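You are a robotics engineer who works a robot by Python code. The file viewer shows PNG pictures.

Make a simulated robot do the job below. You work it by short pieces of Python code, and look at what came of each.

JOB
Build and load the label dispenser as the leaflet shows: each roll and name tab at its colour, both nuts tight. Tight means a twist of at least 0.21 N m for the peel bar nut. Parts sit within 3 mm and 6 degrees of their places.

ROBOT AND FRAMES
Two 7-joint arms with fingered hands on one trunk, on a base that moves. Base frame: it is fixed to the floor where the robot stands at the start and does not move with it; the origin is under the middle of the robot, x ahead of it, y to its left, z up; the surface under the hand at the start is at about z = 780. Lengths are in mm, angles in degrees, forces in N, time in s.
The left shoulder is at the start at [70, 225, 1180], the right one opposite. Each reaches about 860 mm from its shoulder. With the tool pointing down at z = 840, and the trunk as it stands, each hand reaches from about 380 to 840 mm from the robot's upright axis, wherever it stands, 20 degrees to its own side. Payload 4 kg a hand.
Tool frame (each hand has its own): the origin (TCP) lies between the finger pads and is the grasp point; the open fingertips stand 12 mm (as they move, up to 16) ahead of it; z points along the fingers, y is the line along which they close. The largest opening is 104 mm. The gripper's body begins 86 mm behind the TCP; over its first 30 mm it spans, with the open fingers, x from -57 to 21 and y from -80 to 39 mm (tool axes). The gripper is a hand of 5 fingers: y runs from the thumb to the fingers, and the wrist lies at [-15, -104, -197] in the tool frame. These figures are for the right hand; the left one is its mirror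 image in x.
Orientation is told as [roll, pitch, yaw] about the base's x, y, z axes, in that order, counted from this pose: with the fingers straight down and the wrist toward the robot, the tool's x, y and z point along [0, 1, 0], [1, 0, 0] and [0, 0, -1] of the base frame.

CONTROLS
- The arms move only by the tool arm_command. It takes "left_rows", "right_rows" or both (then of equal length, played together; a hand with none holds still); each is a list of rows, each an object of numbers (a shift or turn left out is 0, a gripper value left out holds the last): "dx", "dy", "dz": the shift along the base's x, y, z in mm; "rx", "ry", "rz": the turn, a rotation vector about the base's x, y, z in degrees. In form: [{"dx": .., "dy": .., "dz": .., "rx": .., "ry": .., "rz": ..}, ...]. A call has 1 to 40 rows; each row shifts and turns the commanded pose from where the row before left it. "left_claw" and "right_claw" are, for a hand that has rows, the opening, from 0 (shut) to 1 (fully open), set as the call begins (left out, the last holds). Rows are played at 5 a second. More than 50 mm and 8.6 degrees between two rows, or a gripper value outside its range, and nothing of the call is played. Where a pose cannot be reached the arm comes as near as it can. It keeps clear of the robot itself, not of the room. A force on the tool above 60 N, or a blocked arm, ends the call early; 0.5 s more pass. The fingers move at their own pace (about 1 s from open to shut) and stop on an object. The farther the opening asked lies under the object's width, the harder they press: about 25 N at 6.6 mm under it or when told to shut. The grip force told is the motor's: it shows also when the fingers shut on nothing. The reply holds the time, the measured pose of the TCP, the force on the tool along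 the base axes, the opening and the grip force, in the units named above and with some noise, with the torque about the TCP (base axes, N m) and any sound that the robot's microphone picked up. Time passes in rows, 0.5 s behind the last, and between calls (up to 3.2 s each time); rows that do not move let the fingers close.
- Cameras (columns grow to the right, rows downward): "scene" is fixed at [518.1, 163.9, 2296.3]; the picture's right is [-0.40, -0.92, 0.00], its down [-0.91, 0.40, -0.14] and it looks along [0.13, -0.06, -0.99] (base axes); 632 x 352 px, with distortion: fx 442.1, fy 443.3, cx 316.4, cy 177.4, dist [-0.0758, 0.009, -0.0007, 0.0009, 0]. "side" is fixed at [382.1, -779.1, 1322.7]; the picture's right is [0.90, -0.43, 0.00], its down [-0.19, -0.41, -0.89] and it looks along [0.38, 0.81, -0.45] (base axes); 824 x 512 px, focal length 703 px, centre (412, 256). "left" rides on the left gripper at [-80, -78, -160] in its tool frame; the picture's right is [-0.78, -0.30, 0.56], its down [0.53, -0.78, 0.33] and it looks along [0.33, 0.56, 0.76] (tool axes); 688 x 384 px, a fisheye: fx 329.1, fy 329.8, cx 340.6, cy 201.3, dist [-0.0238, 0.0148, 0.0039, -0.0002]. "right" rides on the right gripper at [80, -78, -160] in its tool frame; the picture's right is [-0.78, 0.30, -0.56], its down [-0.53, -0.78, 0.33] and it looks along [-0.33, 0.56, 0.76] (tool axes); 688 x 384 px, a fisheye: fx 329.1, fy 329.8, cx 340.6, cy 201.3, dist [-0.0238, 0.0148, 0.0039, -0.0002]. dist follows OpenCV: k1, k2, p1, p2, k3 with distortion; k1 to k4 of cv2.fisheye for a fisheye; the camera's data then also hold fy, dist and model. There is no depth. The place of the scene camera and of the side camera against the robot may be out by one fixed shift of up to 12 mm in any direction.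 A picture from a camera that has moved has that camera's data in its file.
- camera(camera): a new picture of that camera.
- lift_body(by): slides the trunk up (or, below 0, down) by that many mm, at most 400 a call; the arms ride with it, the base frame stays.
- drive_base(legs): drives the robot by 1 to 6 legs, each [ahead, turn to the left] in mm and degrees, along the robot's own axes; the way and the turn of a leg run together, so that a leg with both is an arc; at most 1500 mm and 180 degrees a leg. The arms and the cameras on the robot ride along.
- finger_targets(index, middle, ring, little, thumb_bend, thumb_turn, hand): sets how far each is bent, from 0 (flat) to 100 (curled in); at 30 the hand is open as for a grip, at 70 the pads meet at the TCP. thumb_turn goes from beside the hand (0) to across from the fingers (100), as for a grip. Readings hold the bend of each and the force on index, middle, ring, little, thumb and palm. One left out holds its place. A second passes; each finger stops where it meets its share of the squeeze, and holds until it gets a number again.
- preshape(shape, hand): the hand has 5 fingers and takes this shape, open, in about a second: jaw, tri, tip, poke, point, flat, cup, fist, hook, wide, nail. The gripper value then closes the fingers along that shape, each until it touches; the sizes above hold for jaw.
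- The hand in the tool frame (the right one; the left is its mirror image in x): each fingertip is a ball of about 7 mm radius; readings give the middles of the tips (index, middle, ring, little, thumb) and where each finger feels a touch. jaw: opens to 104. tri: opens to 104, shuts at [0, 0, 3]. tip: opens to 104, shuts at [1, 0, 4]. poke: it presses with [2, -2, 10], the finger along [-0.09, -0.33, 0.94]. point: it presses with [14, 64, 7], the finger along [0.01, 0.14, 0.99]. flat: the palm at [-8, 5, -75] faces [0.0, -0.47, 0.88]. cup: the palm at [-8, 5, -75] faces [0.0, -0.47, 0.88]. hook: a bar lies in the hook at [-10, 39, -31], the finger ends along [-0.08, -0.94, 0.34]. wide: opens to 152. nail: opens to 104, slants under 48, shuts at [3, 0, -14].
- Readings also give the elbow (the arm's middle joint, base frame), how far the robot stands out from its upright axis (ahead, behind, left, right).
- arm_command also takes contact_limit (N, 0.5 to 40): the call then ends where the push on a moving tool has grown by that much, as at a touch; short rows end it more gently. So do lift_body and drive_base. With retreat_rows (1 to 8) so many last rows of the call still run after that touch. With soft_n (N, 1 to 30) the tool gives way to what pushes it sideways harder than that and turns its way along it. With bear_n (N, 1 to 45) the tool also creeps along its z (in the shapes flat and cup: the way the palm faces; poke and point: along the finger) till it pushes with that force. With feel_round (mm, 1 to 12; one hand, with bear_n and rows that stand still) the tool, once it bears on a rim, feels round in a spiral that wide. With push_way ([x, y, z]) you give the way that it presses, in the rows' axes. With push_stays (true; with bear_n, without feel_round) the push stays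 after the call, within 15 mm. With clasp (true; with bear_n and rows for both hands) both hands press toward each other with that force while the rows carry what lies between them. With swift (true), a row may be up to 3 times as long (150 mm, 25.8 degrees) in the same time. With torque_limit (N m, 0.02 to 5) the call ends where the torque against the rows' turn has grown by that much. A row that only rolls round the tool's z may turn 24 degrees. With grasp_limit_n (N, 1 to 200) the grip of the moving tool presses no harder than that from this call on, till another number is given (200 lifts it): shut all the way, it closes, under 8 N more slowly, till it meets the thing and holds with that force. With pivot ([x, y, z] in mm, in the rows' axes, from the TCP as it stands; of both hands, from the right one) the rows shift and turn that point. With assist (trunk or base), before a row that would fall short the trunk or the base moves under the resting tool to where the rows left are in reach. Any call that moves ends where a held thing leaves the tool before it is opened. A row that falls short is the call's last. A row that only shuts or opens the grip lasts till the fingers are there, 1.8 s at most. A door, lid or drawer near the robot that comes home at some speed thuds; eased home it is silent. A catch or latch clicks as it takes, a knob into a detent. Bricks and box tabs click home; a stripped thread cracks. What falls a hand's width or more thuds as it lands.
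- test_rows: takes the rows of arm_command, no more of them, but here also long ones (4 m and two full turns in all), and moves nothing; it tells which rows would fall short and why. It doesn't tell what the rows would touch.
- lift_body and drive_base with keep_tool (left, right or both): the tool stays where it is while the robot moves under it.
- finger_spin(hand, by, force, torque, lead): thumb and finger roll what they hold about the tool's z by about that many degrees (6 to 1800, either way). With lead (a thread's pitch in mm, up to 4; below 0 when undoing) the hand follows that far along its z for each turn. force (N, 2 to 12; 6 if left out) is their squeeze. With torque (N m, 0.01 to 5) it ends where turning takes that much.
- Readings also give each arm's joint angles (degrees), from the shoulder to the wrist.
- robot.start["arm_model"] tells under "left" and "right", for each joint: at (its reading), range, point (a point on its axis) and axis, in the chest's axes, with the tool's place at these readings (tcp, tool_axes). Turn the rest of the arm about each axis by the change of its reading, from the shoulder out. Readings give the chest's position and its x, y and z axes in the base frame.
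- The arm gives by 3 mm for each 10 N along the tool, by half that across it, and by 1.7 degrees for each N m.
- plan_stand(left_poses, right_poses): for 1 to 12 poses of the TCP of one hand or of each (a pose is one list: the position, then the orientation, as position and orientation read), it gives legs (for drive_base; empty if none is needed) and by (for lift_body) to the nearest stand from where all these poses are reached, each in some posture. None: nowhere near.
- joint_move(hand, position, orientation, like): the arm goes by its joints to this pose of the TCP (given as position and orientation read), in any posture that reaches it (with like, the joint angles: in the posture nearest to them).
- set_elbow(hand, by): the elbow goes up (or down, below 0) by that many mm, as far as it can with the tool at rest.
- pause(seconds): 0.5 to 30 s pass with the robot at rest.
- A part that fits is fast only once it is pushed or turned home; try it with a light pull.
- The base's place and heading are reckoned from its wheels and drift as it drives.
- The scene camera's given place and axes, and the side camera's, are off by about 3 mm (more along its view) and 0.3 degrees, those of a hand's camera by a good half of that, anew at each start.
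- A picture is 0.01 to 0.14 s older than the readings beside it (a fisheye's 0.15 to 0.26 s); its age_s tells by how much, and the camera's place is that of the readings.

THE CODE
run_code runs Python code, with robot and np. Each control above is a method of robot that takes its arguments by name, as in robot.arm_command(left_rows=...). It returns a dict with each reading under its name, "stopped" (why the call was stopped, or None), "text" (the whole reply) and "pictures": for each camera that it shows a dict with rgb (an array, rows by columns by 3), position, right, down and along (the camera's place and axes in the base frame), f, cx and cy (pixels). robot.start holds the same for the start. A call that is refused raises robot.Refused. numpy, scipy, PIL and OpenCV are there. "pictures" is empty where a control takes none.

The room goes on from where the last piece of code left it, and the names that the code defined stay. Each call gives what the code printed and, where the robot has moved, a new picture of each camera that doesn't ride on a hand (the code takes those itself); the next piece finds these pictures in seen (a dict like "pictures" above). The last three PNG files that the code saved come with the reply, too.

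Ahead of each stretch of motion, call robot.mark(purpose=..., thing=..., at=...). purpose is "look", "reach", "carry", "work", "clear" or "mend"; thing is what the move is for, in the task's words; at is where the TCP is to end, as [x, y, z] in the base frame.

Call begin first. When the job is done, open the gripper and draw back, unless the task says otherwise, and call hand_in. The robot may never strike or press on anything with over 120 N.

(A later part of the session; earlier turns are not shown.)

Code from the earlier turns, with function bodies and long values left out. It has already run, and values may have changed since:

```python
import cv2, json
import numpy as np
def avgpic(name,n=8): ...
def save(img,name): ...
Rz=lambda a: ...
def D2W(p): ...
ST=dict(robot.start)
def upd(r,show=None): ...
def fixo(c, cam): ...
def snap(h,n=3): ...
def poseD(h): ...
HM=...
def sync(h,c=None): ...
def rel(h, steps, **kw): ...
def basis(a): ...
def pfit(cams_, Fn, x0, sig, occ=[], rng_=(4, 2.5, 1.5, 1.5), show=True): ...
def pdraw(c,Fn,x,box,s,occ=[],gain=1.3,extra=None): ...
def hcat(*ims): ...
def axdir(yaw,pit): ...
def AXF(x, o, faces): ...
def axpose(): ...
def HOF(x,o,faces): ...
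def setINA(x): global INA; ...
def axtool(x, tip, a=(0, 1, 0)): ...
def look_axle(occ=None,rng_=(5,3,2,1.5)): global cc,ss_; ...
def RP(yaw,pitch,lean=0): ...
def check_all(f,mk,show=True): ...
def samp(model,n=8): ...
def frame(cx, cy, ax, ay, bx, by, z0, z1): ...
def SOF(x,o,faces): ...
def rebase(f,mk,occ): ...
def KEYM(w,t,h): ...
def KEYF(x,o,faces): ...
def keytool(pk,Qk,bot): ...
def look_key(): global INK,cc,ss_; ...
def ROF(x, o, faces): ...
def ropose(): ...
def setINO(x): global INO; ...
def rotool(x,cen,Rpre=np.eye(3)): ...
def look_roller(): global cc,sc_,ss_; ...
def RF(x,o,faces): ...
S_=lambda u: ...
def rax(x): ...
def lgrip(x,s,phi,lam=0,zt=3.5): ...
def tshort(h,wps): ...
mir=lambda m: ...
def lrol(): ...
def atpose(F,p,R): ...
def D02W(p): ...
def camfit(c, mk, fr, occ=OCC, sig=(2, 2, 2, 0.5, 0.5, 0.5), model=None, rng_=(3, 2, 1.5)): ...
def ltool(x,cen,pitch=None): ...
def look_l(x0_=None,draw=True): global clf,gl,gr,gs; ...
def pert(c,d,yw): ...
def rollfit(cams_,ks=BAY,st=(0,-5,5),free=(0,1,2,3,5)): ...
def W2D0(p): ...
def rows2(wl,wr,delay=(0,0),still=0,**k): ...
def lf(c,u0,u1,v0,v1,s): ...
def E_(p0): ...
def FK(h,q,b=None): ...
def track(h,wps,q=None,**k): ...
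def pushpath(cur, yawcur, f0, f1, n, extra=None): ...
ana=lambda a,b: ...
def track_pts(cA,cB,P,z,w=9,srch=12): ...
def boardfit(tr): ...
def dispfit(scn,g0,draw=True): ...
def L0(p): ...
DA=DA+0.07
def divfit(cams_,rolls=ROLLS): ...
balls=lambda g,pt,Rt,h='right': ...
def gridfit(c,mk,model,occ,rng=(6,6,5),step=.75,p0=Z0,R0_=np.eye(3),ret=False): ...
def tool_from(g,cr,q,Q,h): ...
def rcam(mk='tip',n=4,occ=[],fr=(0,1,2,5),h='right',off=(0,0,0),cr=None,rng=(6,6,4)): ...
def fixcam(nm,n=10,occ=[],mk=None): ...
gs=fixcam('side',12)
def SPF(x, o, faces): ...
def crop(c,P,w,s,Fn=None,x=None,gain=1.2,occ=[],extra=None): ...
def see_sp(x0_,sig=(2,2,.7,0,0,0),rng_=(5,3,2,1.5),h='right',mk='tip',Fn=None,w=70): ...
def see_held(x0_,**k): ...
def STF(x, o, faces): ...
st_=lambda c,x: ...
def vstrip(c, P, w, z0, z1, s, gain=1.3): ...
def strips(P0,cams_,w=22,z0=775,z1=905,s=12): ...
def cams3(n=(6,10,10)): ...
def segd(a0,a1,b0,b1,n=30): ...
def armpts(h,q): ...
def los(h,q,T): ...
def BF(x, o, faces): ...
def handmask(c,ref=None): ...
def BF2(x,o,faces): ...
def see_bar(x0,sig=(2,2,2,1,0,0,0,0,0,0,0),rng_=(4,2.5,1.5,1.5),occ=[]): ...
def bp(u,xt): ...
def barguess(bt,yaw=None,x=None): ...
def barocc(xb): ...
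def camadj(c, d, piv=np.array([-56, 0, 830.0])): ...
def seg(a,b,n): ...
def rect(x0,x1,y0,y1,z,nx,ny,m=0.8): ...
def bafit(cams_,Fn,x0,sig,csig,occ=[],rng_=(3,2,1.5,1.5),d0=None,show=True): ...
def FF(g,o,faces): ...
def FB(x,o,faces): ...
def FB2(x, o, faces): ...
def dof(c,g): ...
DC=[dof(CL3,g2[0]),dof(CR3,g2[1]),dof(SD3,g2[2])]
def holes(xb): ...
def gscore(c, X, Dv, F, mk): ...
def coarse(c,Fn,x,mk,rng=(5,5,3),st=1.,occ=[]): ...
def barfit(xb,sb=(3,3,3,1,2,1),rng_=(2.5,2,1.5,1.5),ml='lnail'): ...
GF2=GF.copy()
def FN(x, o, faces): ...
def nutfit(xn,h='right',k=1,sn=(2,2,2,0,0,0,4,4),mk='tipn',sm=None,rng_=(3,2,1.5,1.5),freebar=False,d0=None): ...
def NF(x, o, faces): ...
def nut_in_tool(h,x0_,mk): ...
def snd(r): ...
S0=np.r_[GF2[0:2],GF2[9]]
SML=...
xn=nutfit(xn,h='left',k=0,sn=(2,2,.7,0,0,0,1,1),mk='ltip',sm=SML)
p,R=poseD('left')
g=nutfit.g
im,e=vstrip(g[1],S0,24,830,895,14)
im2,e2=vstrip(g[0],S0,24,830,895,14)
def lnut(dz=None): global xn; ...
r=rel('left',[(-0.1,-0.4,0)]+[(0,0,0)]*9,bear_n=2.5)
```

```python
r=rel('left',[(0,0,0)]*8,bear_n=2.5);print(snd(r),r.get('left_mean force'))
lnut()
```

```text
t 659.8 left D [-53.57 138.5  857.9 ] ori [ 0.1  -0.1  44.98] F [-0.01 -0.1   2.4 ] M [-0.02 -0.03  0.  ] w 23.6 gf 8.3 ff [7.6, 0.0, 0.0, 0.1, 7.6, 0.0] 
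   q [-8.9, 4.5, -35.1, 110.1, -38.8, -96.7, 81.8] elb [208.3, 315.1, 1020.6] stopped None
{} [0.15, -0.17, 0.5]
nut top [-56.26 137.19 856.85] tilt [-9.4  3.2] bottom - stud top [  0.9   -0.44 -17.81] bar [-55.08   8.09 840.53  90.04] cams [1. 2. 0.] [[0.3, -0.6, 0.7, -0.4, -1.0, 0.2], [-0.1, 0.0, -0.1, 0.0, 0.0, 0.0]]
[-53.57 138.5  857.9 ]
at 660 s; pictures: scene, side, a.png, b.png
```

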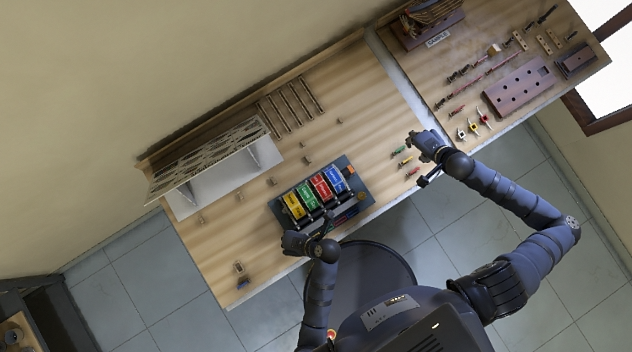

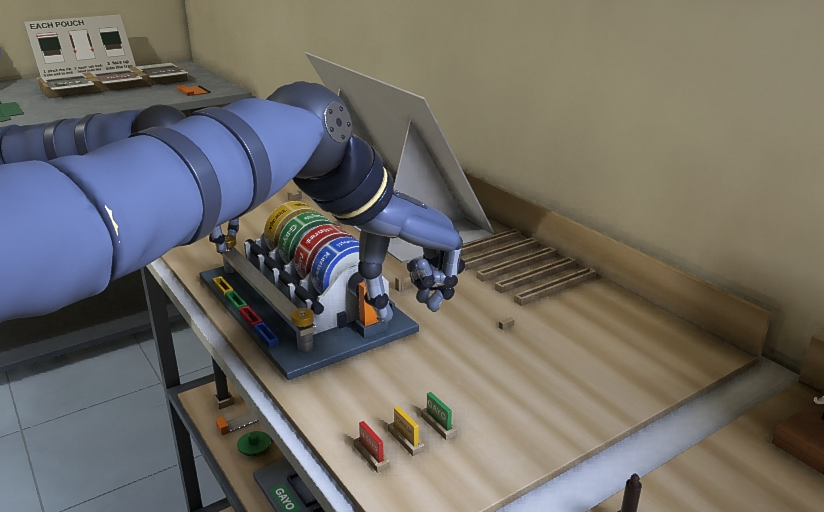

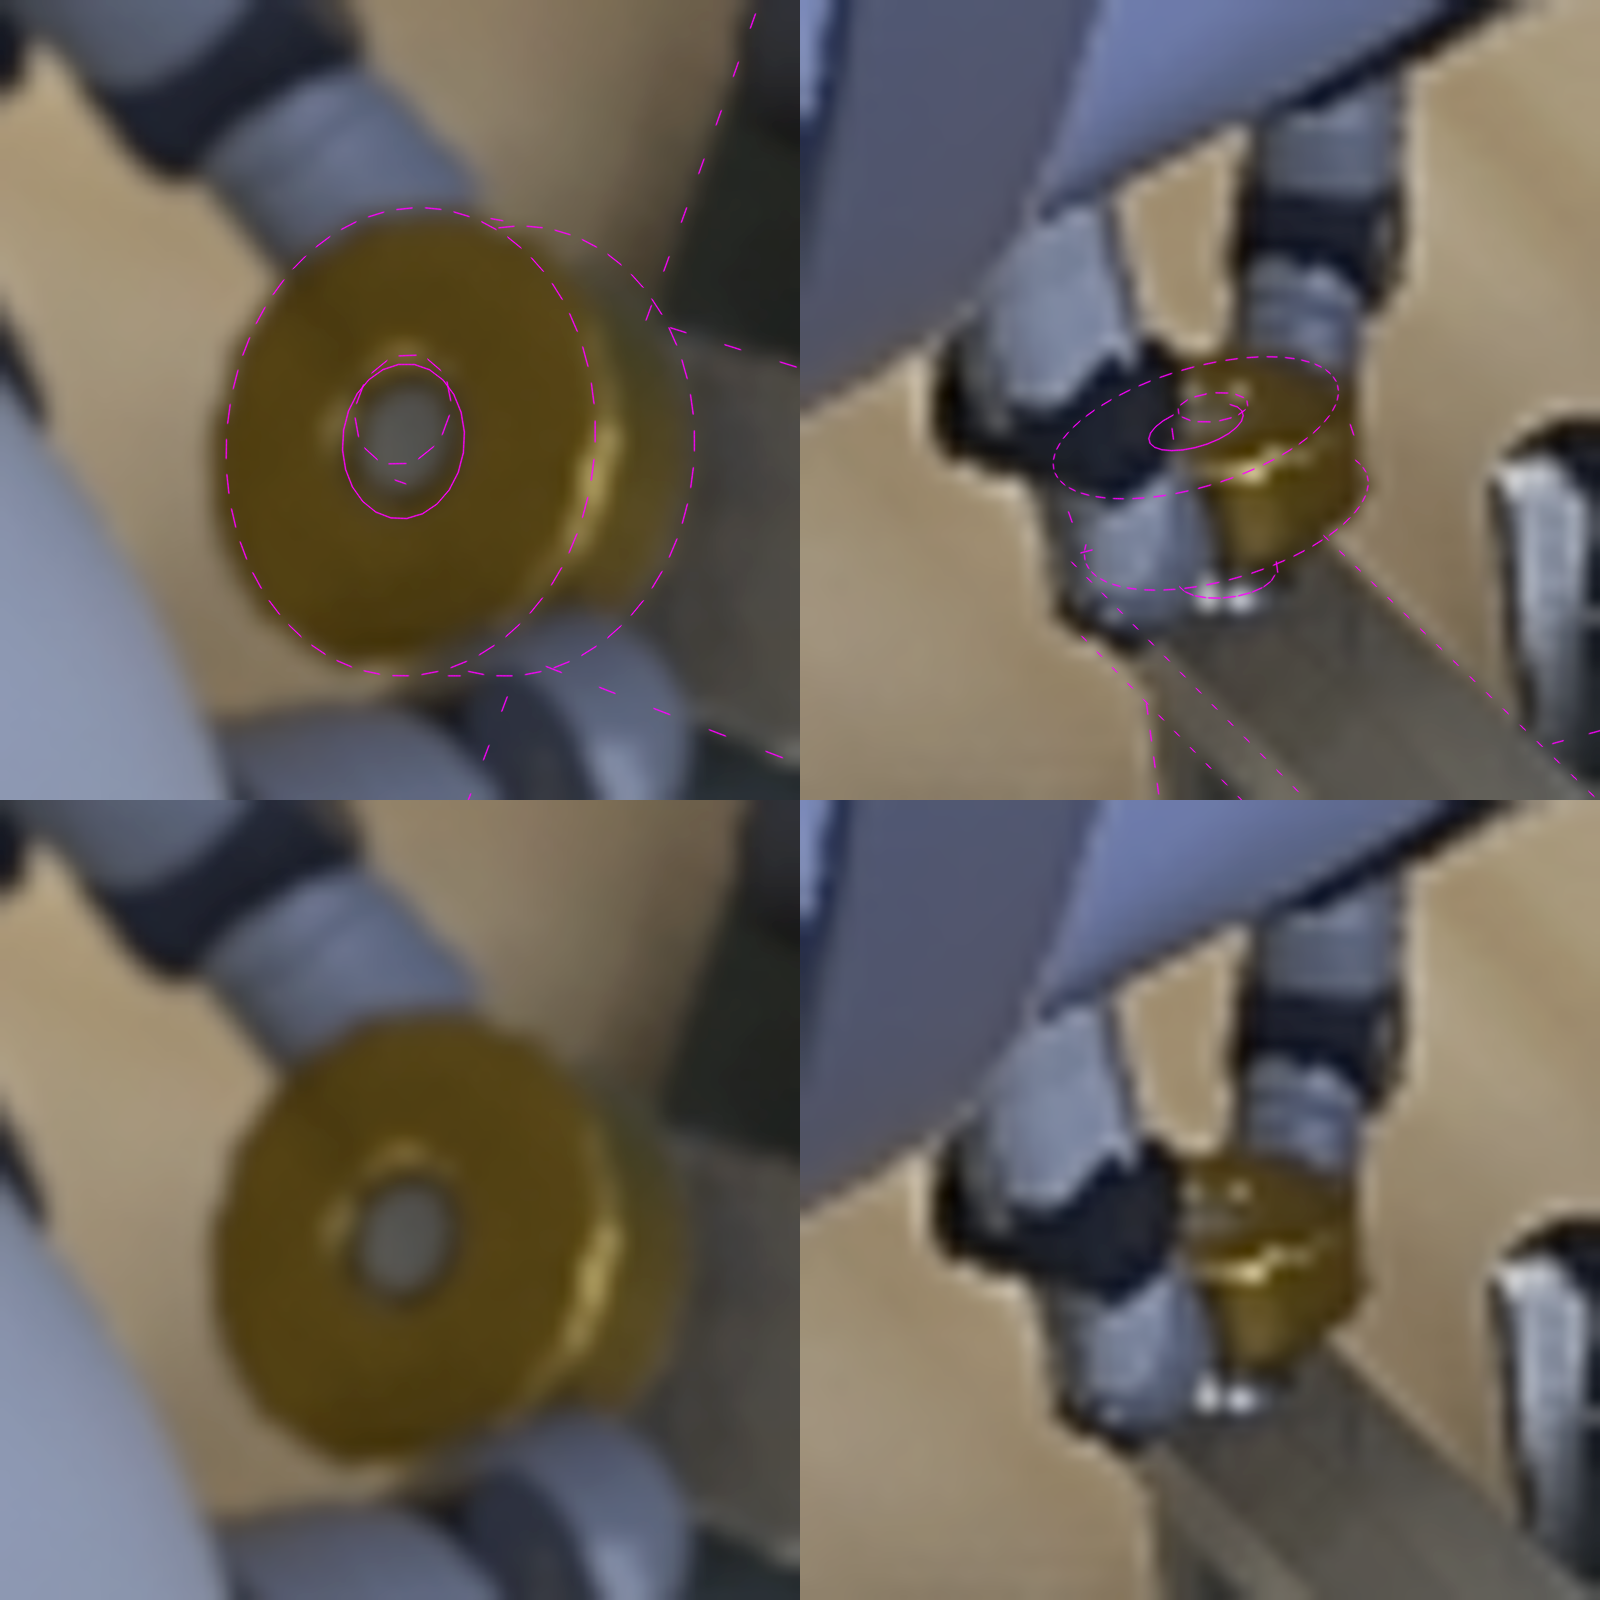

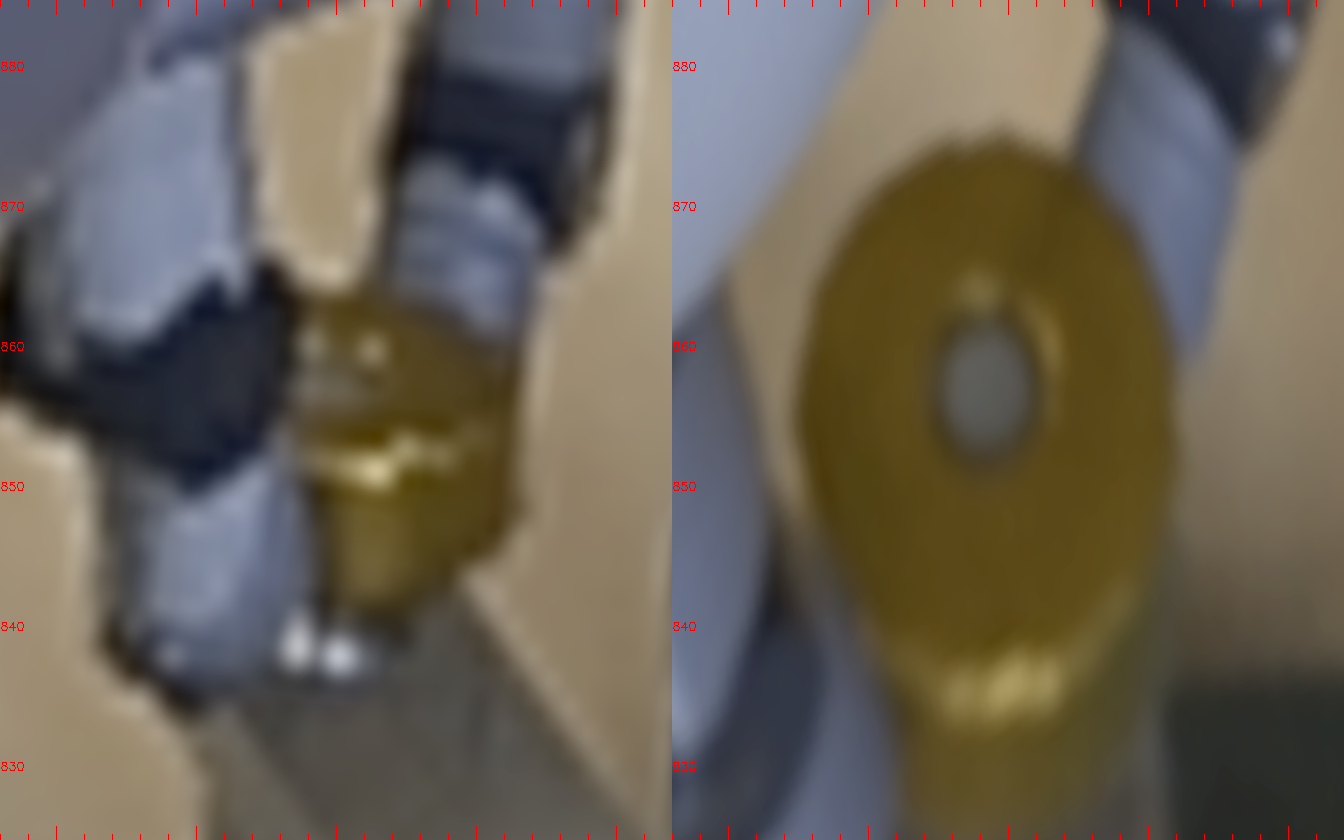

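```python
robot.mark(purpose='work',thing='left nut',at=D2W([-53.5,138.5,854.5]).tolist())
c_before=fixo(sync('left',snap('left',8)),'left');s_before=avgpic('side',12)
r=upd(robot.finger_spin(hand='left',by=540,force=6,lead=1.05,torque=0.07),'left');print(snd(r));print(r['text'][-700:])
def lnut2():
    c=fixo(sync('left',snap('left',8)),'left');sd=dict(gs);sd['rgb']=avgpic('side',12)['rgb'];sd=camadj(sd,DC[2])
    im,e=vstrip(sd,S0,24,825,885,14);p,R=poseD('left');P=p+R@[0,0,-2]
    save(hcat(im,crop(c,P,70,6,extra=balls(c,p,R,'left'))),'b.png');print(ST['left_fingertips'])
lnut2()
```

```text
t 692.0 left D [-54.77 138.57 854.2 ] ori [ 0.1   0.   44.88] F [0.41 0.75 0.1 ] M [-0.   -0.01  0.  ] w 32.6 gf 0.0 ff [0.1, 0.0, 0.0, 0.1, 0.1, 0.1] 
   q [-9.0, 4.6, -35.0, 109.7, -38.7, -96.3, 82.1] elb [208.3, 315.1, 1020.6] stopped None
{'fingers rolled': 538.0, 'strokes': 16}
ment: [-0.02, 0.0, 0.02]
right_grip_width: 37.9
right_grip_force: 0.0
right_shape: tri
right_bend: [57.0, 56.0, 95.0, 96.0, 54.0, 100.0]
right_finger forces: [0.0, 0.0, 0.1, 0.0, 0.0, 0.1]
right_fingertips: [[7.8, 25.0, 3.7], [-8.9, 24.5, 3.5], [-24.8, -7.1, -54.8], [-36.8, -8.7, -60.7], [-0.5, -25.7, 2.3]]
right_joint angles: [-3.7, 59.3, -16.2, 120.6, 35.0, -57.4, 32.1]
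right_elbow: [263.0, -428.2, 1173.5]
trunk travel left (down, up): [-843.0, 97.0]
robot x, y, heading: [173.9, 77.5, 0.8]
stands out: [509.0, 270.0, 309.0, 587.0]
chest position: [176.8, 75.6, 1348.4]
chest axes: [[0.9999, 0.0133, -0.0001], [-0.0133, 0.9999, 0.0001], [0.0001, -0.0001, 1.0]]
fingers rolled: 538.0
strokes: 16
[[-1.4, 21.5, 3.6], [8.0, -2.8, -50.6], [25.1, -5.3, -59.8], [36.8, -5.8, -65.3], [0.8, -24.3, 2.8]]
at 692 s; pictures: scene, side, b.png
```

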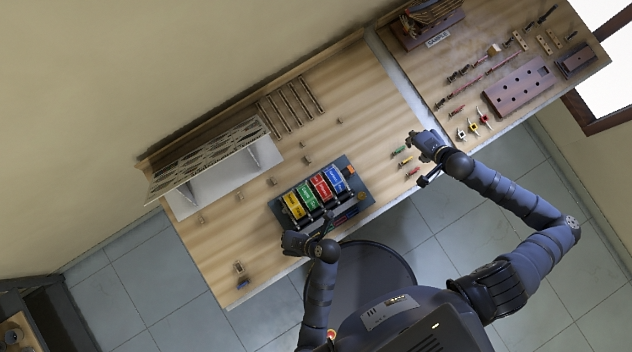

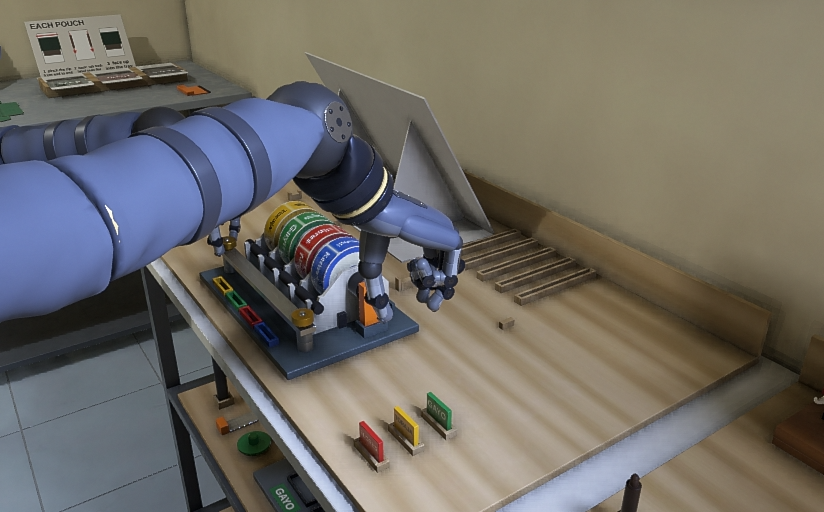

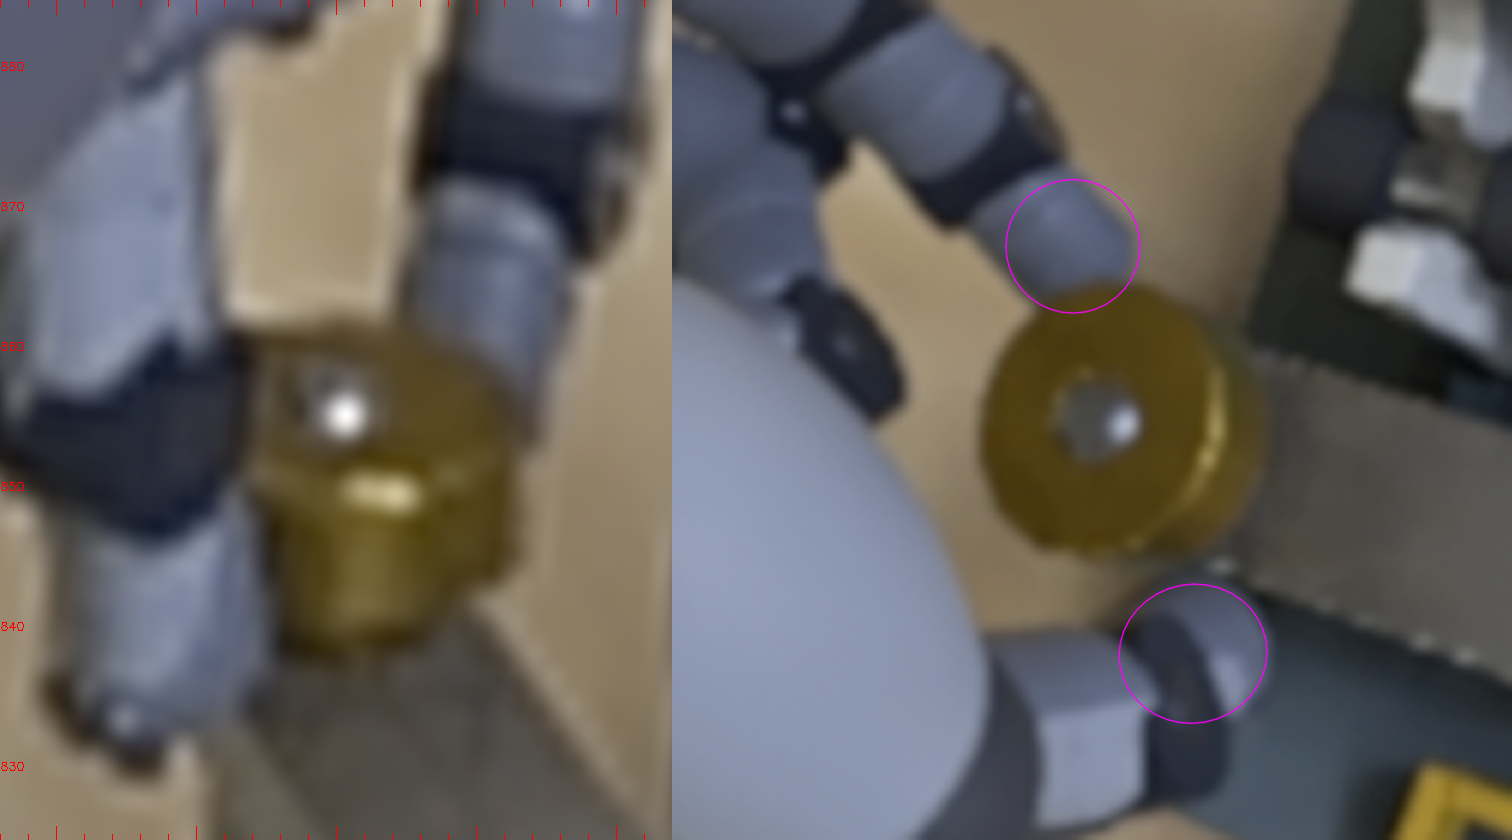

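```python
S1=np.r_[GF2[2:4],GF2[9]]
def cmpn(extra=[]):
    sd=dict(gs);sd['rgb']=avgpic('side',16)['rgb'];sd=camadj(sd,DC[2]);ims=[]
    for s in extra:
        q=dict(sd);q['rgb']=s['rgb'];ims.append(vstrip(q,S0,18,825,870,16)[0])
    ims+= [vstrip(sd,S0,18,825,870,16)[0],vstrip(sd,S1,18,825,870,16)[0]]
    for im in ims:
        for z in (855.6,840.5): cv2.line(im,(0,int((870-z)*16)),(im.shape[1],int((870-z)*16)),(0,255,0),1)
    save(hcat(*ims),'a.png');return sd
s_mid=cmpn([s_before])
c=fixo(sync('left',snap('left',8)),'left');p,R=poseD('left');x0_=np.r_[p+R@[0,0,-2],13.7,10,4.5,0,0]
xt=pfit([(c,HM['ltip'],1)],NF,x0_,(3,3,2,0,0,0,0,0),rng_=(6,4,2,1.5));print('in tool',R.T@(xt[:3]-p),'D offset',xt[:3]-p)
```

```text
pfit [-53.36 137.05 857.58  13.7   10.     4.5    0.     0.  ] n [78] mad 0.38
in tool [-0.94 -0.17 -3.21] D offset [ 0.54 -0.79  3.2 ]
at 692 s; pictures: a.png
```

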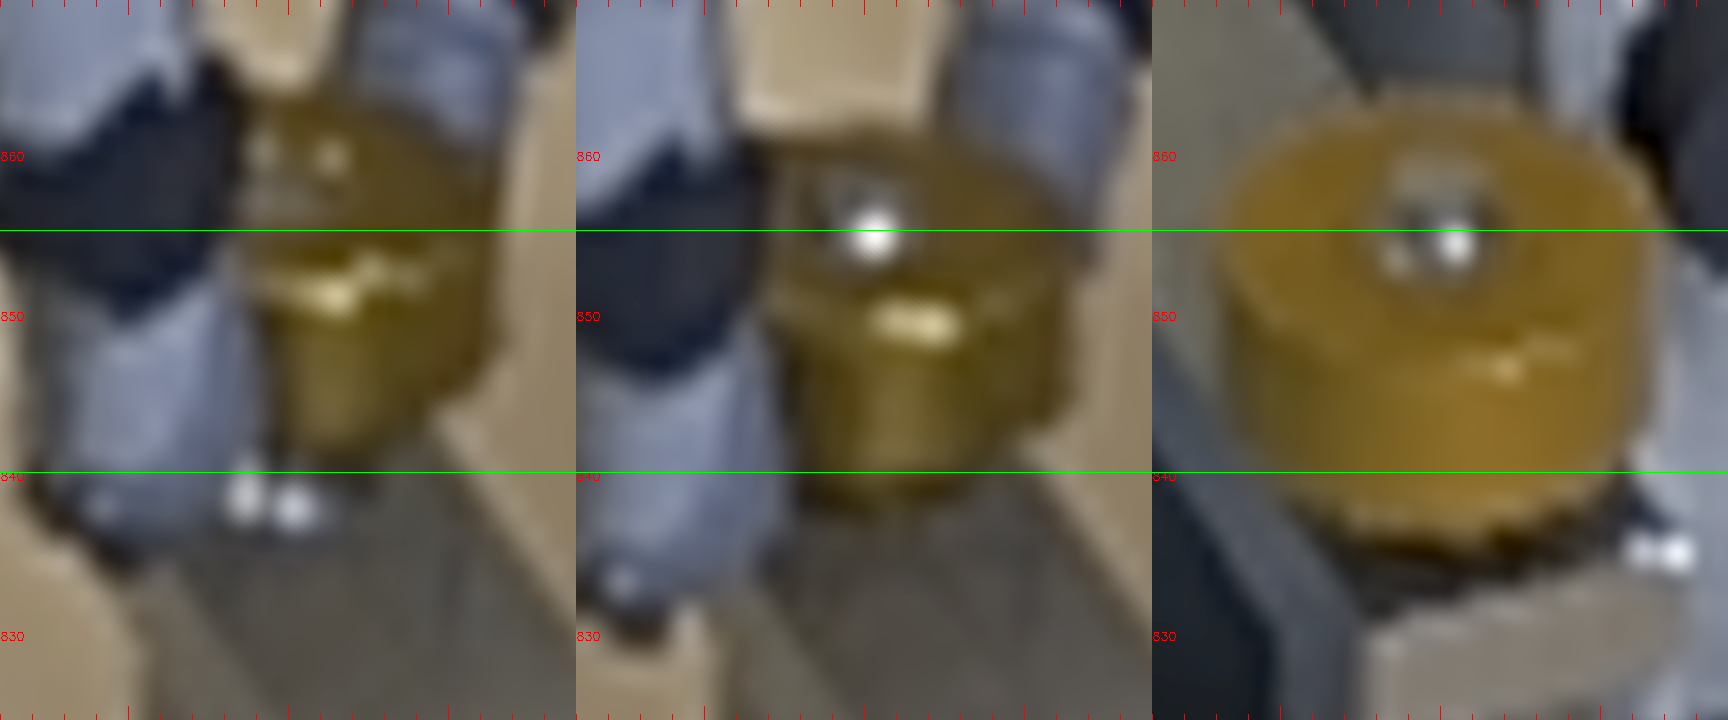

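```python
r=upd(robot.finger_spin(hand='left',by=400,force=6,torque=0.07),'left');print(snd(r));print(r['text'][-200:])
lnut2();s_mid2=cmpn([s_mid])
```

```text
t 716.6 left D [-54.68 138.46 854.2 ] ori [ 0.1   0.   44.88] F [ 0.01 -0.61  0.1 ] M [0.01 0.02 0.03] w 30.9 gf 0.1 ff [0.0, 0.0, 0.0, 0.1, 0.0, 0.1] 
   q [-9.0, 4.6, -35.0, 109.7, -38.7, -96.3, 82.1] elb [208.3, 315.1, 1020.6] stopped the twist at the wrist rose to the torque asked for
{'fingers rolled': 393.0, 'strokes': 11}
 75.6, 1348.4]
chest axes: [[0.9999, 0.0133, -0.0001], [-0.0133, 0.9999, 0.0001], [0.0001, -0.0001, 1.0]]
fingers rolled: 393.0
strokes: 11
stopped: the twist at the wrist rose to the torque asked for
[[-2.2, 21.9, 3.5], [9.1, -4.0, -51.6], [25.2, -5.9, -57.7], [35.8, -6.9, -65.1], [1.5, -23.8, 2.8]]
at 717 s; pictures: scene, side, b.png, a.png
```

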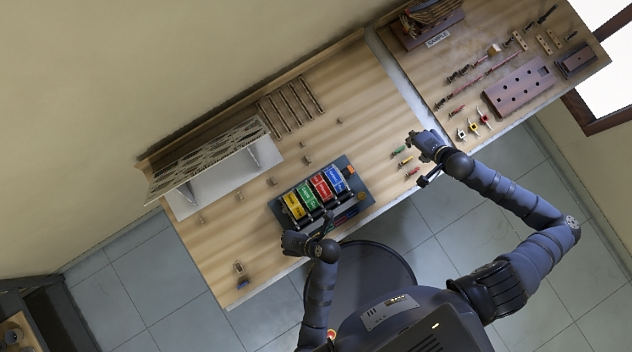

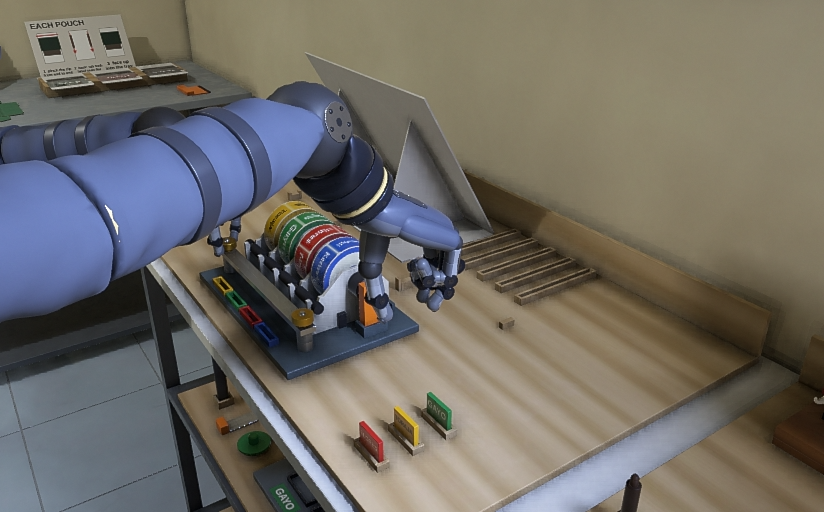

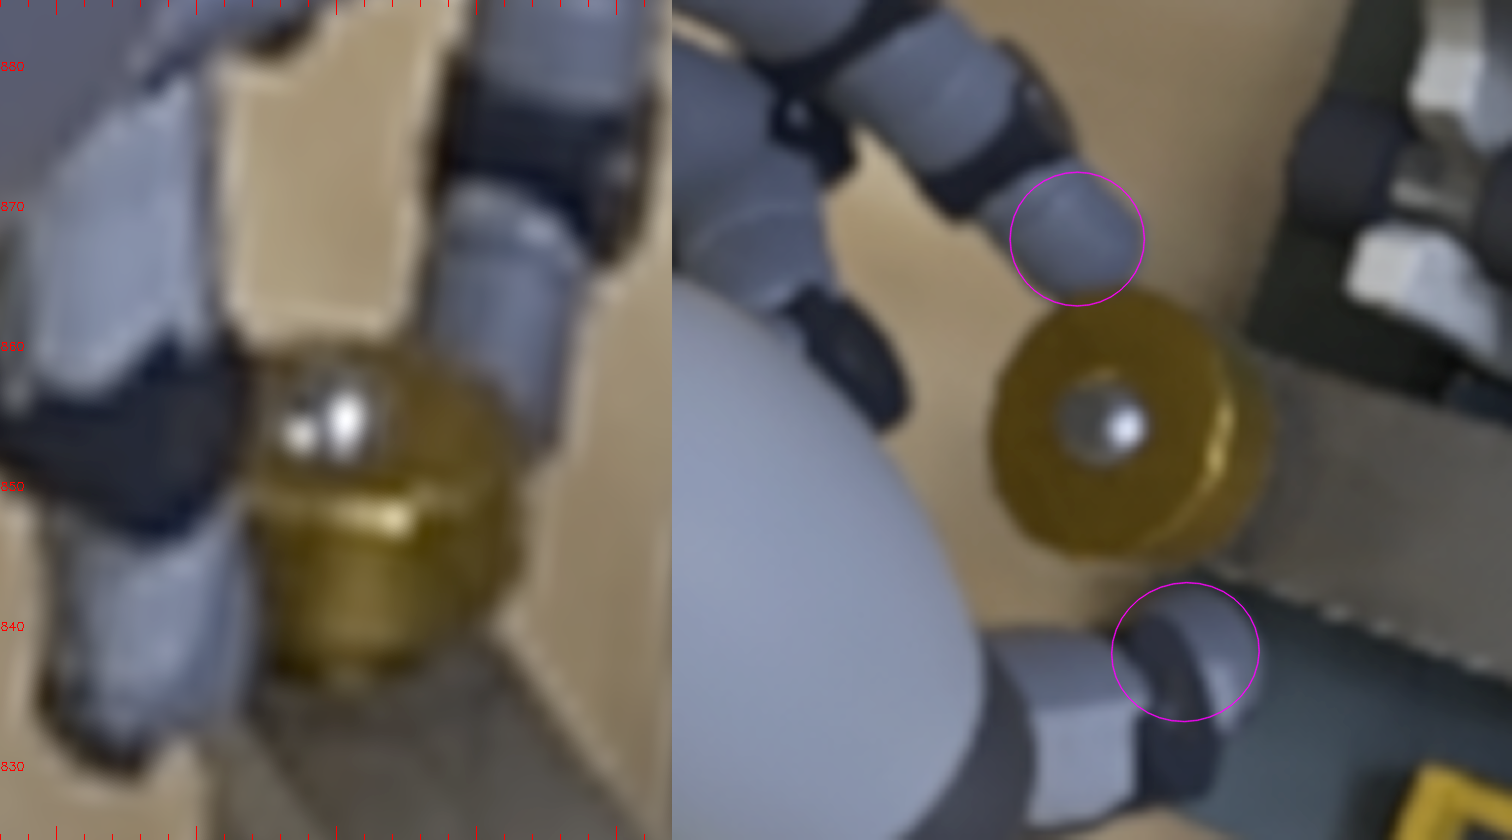

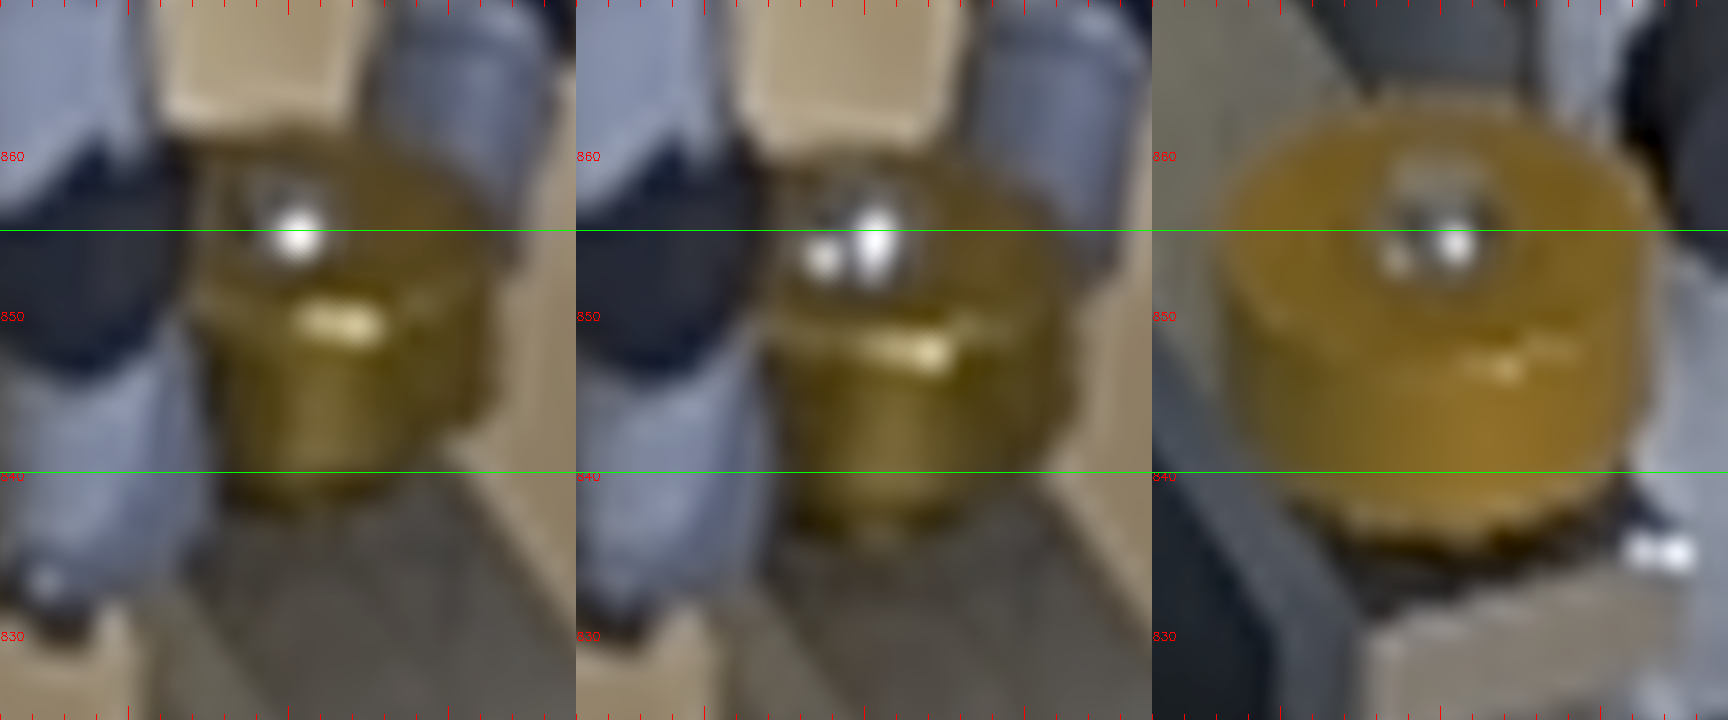

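```python
robot.mark(purpose='reach',thing='left nut',at=D2W([-54.6,138.3,855]).tolist())
r=rel('left',[(0,0,5,0,0,1),(0,0,8,0,0,2),(0,0,5,0,0,1)],claw=0.42)
r=upd(robot.preshape(shape='tri',hand='left'),'left');print(ST['left_fingertips'],snd(r))
r=rel('left',[(0,0,-3),(0,0,-5),(0,0,-5),(0,0,-3),(0,0,-1.2),(0,0,0)],claw=0.38,contact_limit=4);print(snd(r))
lnut2()
c=fixo(sync('left',snap('left',8)),'left');p,R=poseD('left');x0_=np.r_[p+R@[0,0,-1],13.7,10,4.5,0,0]
xt=pfit([(c,HM['ltip'],1)],NF,x0_,(3,3,1,0,0,0,0,0),rng_=(6,4,2,1.5));print('in tool',R.T@(xt[:3]-p),'D offset',xt[:3]-p)
```

```text
t 717.6 left D [-53.58 137.69 873.  ] ori [ 0.    0.   48.88] F [-0.04  0.41 -0.2 ] M [-0.02 -0.01  0.01] w 41.3 gf 0.1 ff [0.1, 0.0, 0.0, 0.0, 0.0, 0.0] 
   q [-8.4, 2.5, -34.2, 111.8, -40.5, -100.7, 81.9] elb [210.1, 303.1, 1019.9] stopped None
t 718.5 left D [-53.5  137.58 872.8 ] ori [ 0.    0.   48.88] F [0.04 0.3  0.1 ] M [0.04 0.04 0.02] w 93.3 gf 0.2 ff [0.1, 0.1, 0.0, 0.1, 0.0, 0.0] 
   q [-8.4, 2.5, -34.2, 111.7, -40.6, -100.7, 81.8] elb [211.5, 303.7, 1018.5] stopped None
[[-7.8, 59.1, 2.9], [10.0, 53.6, 3.7], [23.9, -6.7, -55.2], [37.4, -8.3, -62.3], [0.1, -59.1, 1.2]] {}
t 720.2 left D [-53.37 137.76 856.6 ] ori [ 0.1   0.   48.88] F [-0.17  0.23  0.7 ] M [-0.02  0.02 -0.03] w 39.8 gf 0.0 ff [0.1, 0.0, 0.0, 0.1, 0.0, 0.0] 
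   q [-9.0, 2.6, -34.0, 109.1, -40.4, -98.1, 83.7] elb [206.5, 304.9, 1020.8] stopped None
{}
[[-9.2, 26.6, 4.0], [8.4, 25.8, 3.4], [24.2, -7.0, -55.9], [37.4, -8.3, -62.3], [0.4, -28.5, 2.5]]
pfit [-53.71 139.21 856.24  13.7   10.     4.5    0.     0.  ] n [83] mad 0.39
in tool [-0.33  0.41  1.55] D offset [ 0.52  0.1  -1.55]
at 720 s; pictures: scene, side, b.png
```

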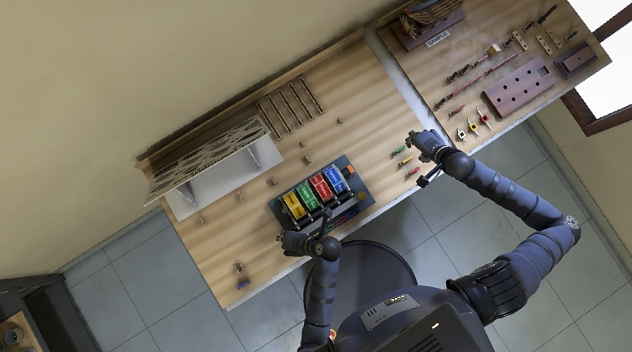

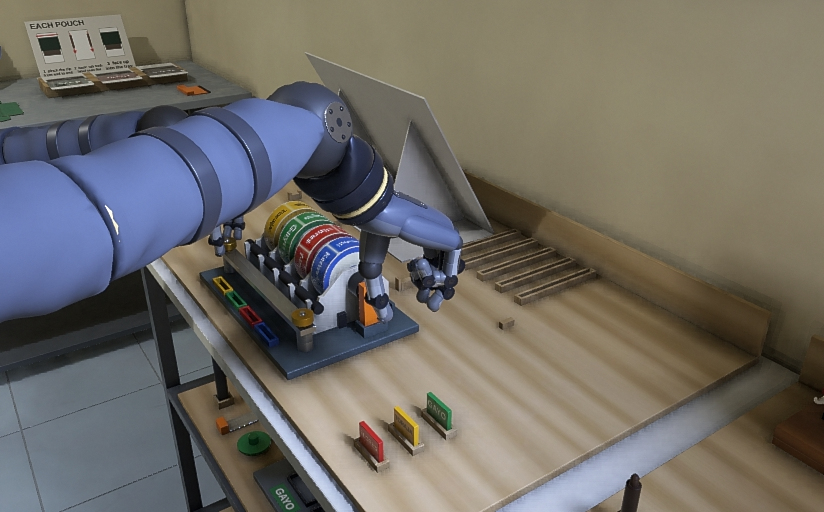

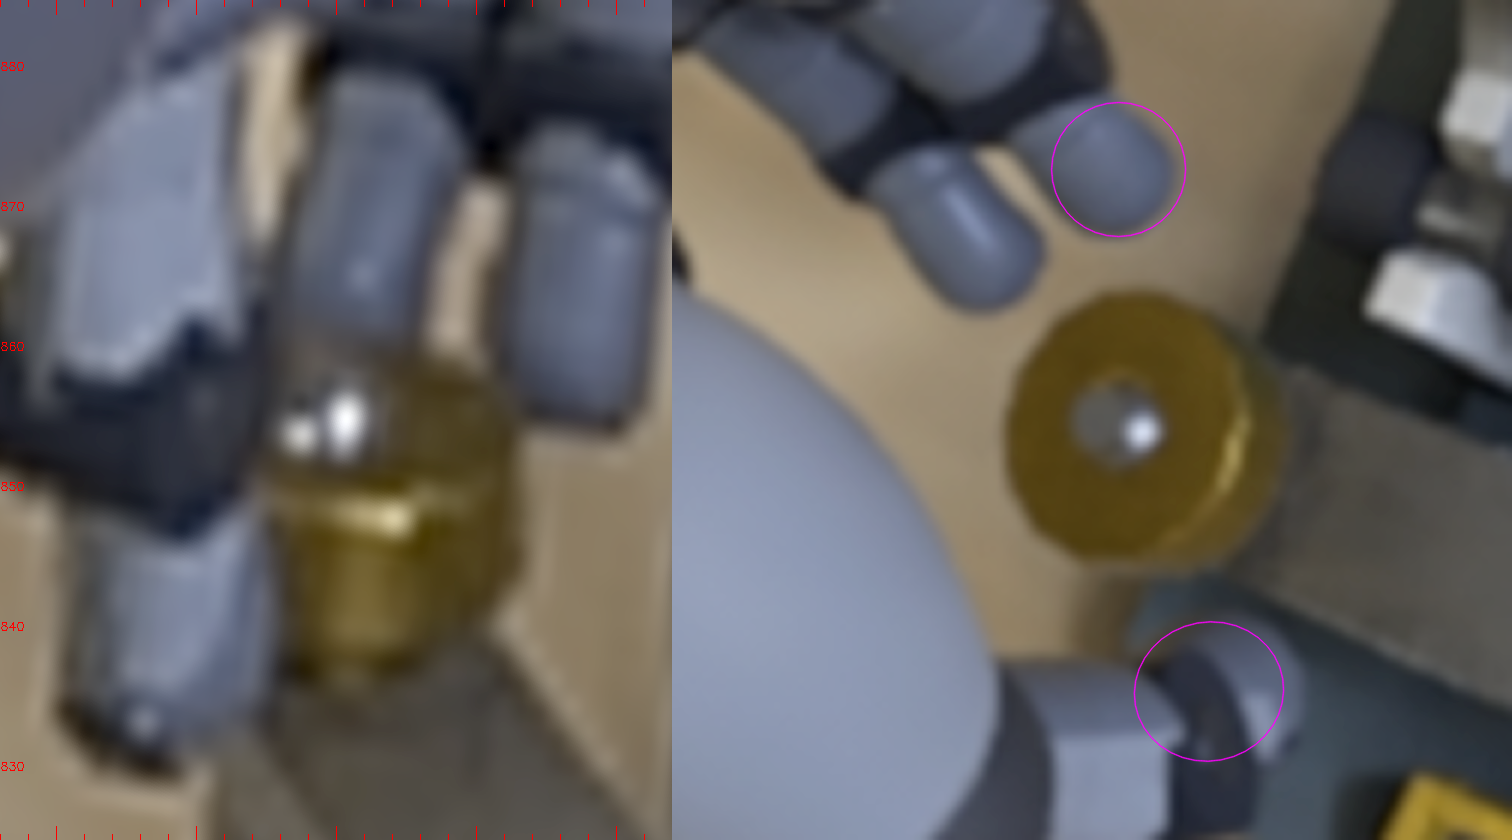

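```python
r=rel('left',[(0,0,-1.5),(0,0,-1.1),(0,0,0)],contact_limit=4);print(snd(r))
robot.mark(purpose='work',thing='left nut',at=D2W([-53.4,137.8,854]).tolist())
r=rel('left',[(0,0,0)]*6,claw=0,grasp_limit_n=24);print(snd(r),r.get('left_mean force'),r.get('left_touch'))
lnut2()
```

```text
t 721.3 left D [-54.59 137.74 853.3 ] ori [ 0.1  -0.1  48.88] F [ 0.06 -0.31  0.2 ] M [-0.02 -0.01  0.02] w 40.1 gf 0.1 ff [0.0, 0.0, 0.0, 0.0, 0.0, 0.0] 
   q [-8.9, 2.5, -34.0, 108.4, -40.4, -97.6, 84.1] elb [207.3, 302.5, 1020.4] stopped None
{}
t 723.4 left D [-54.95 138.   853.1 ] ori [ 0.1  -0.1  48.88] F [-1.54  0.53  0.5 ] M [0.03 0.02 0.03] w 16.6 gf 24.6 ff [11.6, 8.7, 0.1, 0.0, 20.9, 0.0] 
   q [-9.0, 2.5, -34.0, 108.4, -40.4, -97.6, 84.1] elb [207.3, 302.5, 1020.4] stopped None
{} [-0.21, 0.29, 0.06] [[-9.8, 10.5, 4.2], [7.3, 9.7, 3.9], None, None, [-1.1, -13.7, 3.0]]
[[-10.5, 14.8, 3.9], [9.2, 12.8, 3.1], [25.4, -7.0, -62.9], [36.1, -6.3, -68.6], [0.7, -18.2, 2.9]]
at 723 s; pictures: scene, side, b.png
```

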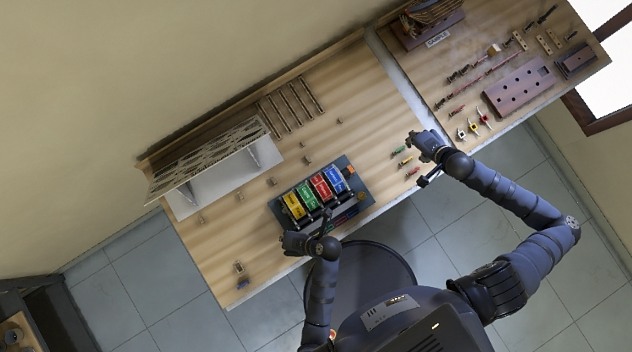

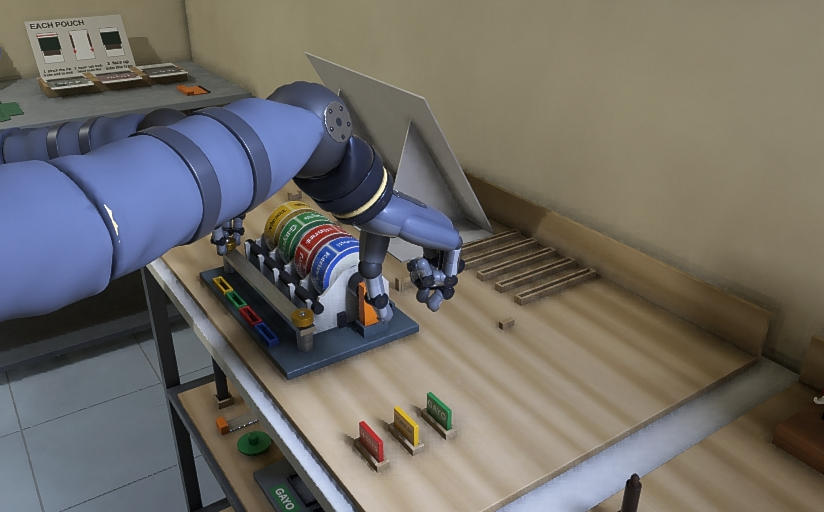

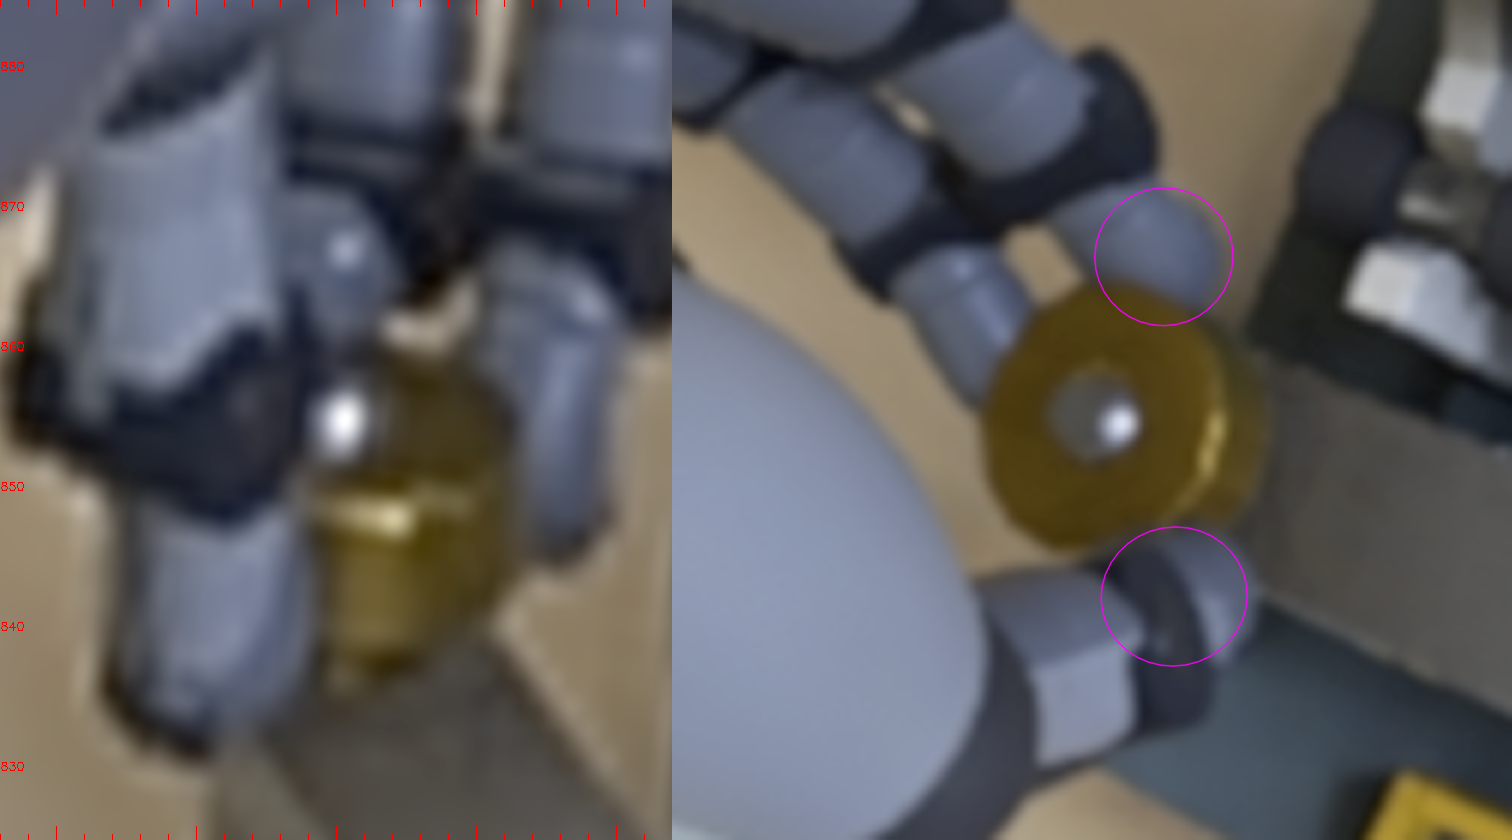

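```python
piv=(Rz(DA)@[0.1,-1.3,0]).tolist()
r=rel('left',[(0,0,0,0,0,-1.5)]*14,torque_limit=0.26,pivot=piv);print(snd(r))
r=upd(robot.pause(seconds=0.6),'left');print(r.get('left_mean force'),r.get('left_touch'))
print([robot.camera(camera='left')['left_moment'][2] for i in range(12)])
lnut2()
```

```text
t 726.5 left D [-52.85 137.89 854.3 ] ori [ 0.3  -0.1  28.28] F [-2.79  3.04  0.2 ] M [0.   0.   0.06] w 15.6 gf 23.8 ff [14.3, 8.6, 0.0, 0.0, 22.3, 0.0] 
   q [-8.6, 13.7, -39.1, 113.7, -31.0, -89.4, 74.9] elb [210.1, 368.1, 1025.1] stopped None
{}
t 727.1 left D [-52.85 137.89 854.2 ] ori [ 0.1  -0.2  28.28] F [-0.91  4.18  0.5 ] M [ 0.   -0.04  0.09] w 15.6 gf 24.3 ff [14.5, 9.0, 0.0, 0.0, 22.4, 0.0] 
   q [-8.6, 13.8, -39.1, 113.7, -31.0, -89.3, 74.9] elb [210.1, 368.1, 1025.1] stopped None
[-2.64, 3.18, 0.12] [[-9.5, 10.5, 3.5], [6.9, 7.7, 3.2], None, None, [-1.9, -13.5, 3.0]]
Traceback (most recent call last):
  File "code313", line 4, in <module>
    print([robot.camera(camera='left')['left_moment'][2] for i in range(12)])
           ~~~~~~~~~~~~~~~~~~~~~~~~~~~^^^^^^^^^^^^^^^
KeyError: 'left_moment'
at 727 s; pictures: scene, side
```

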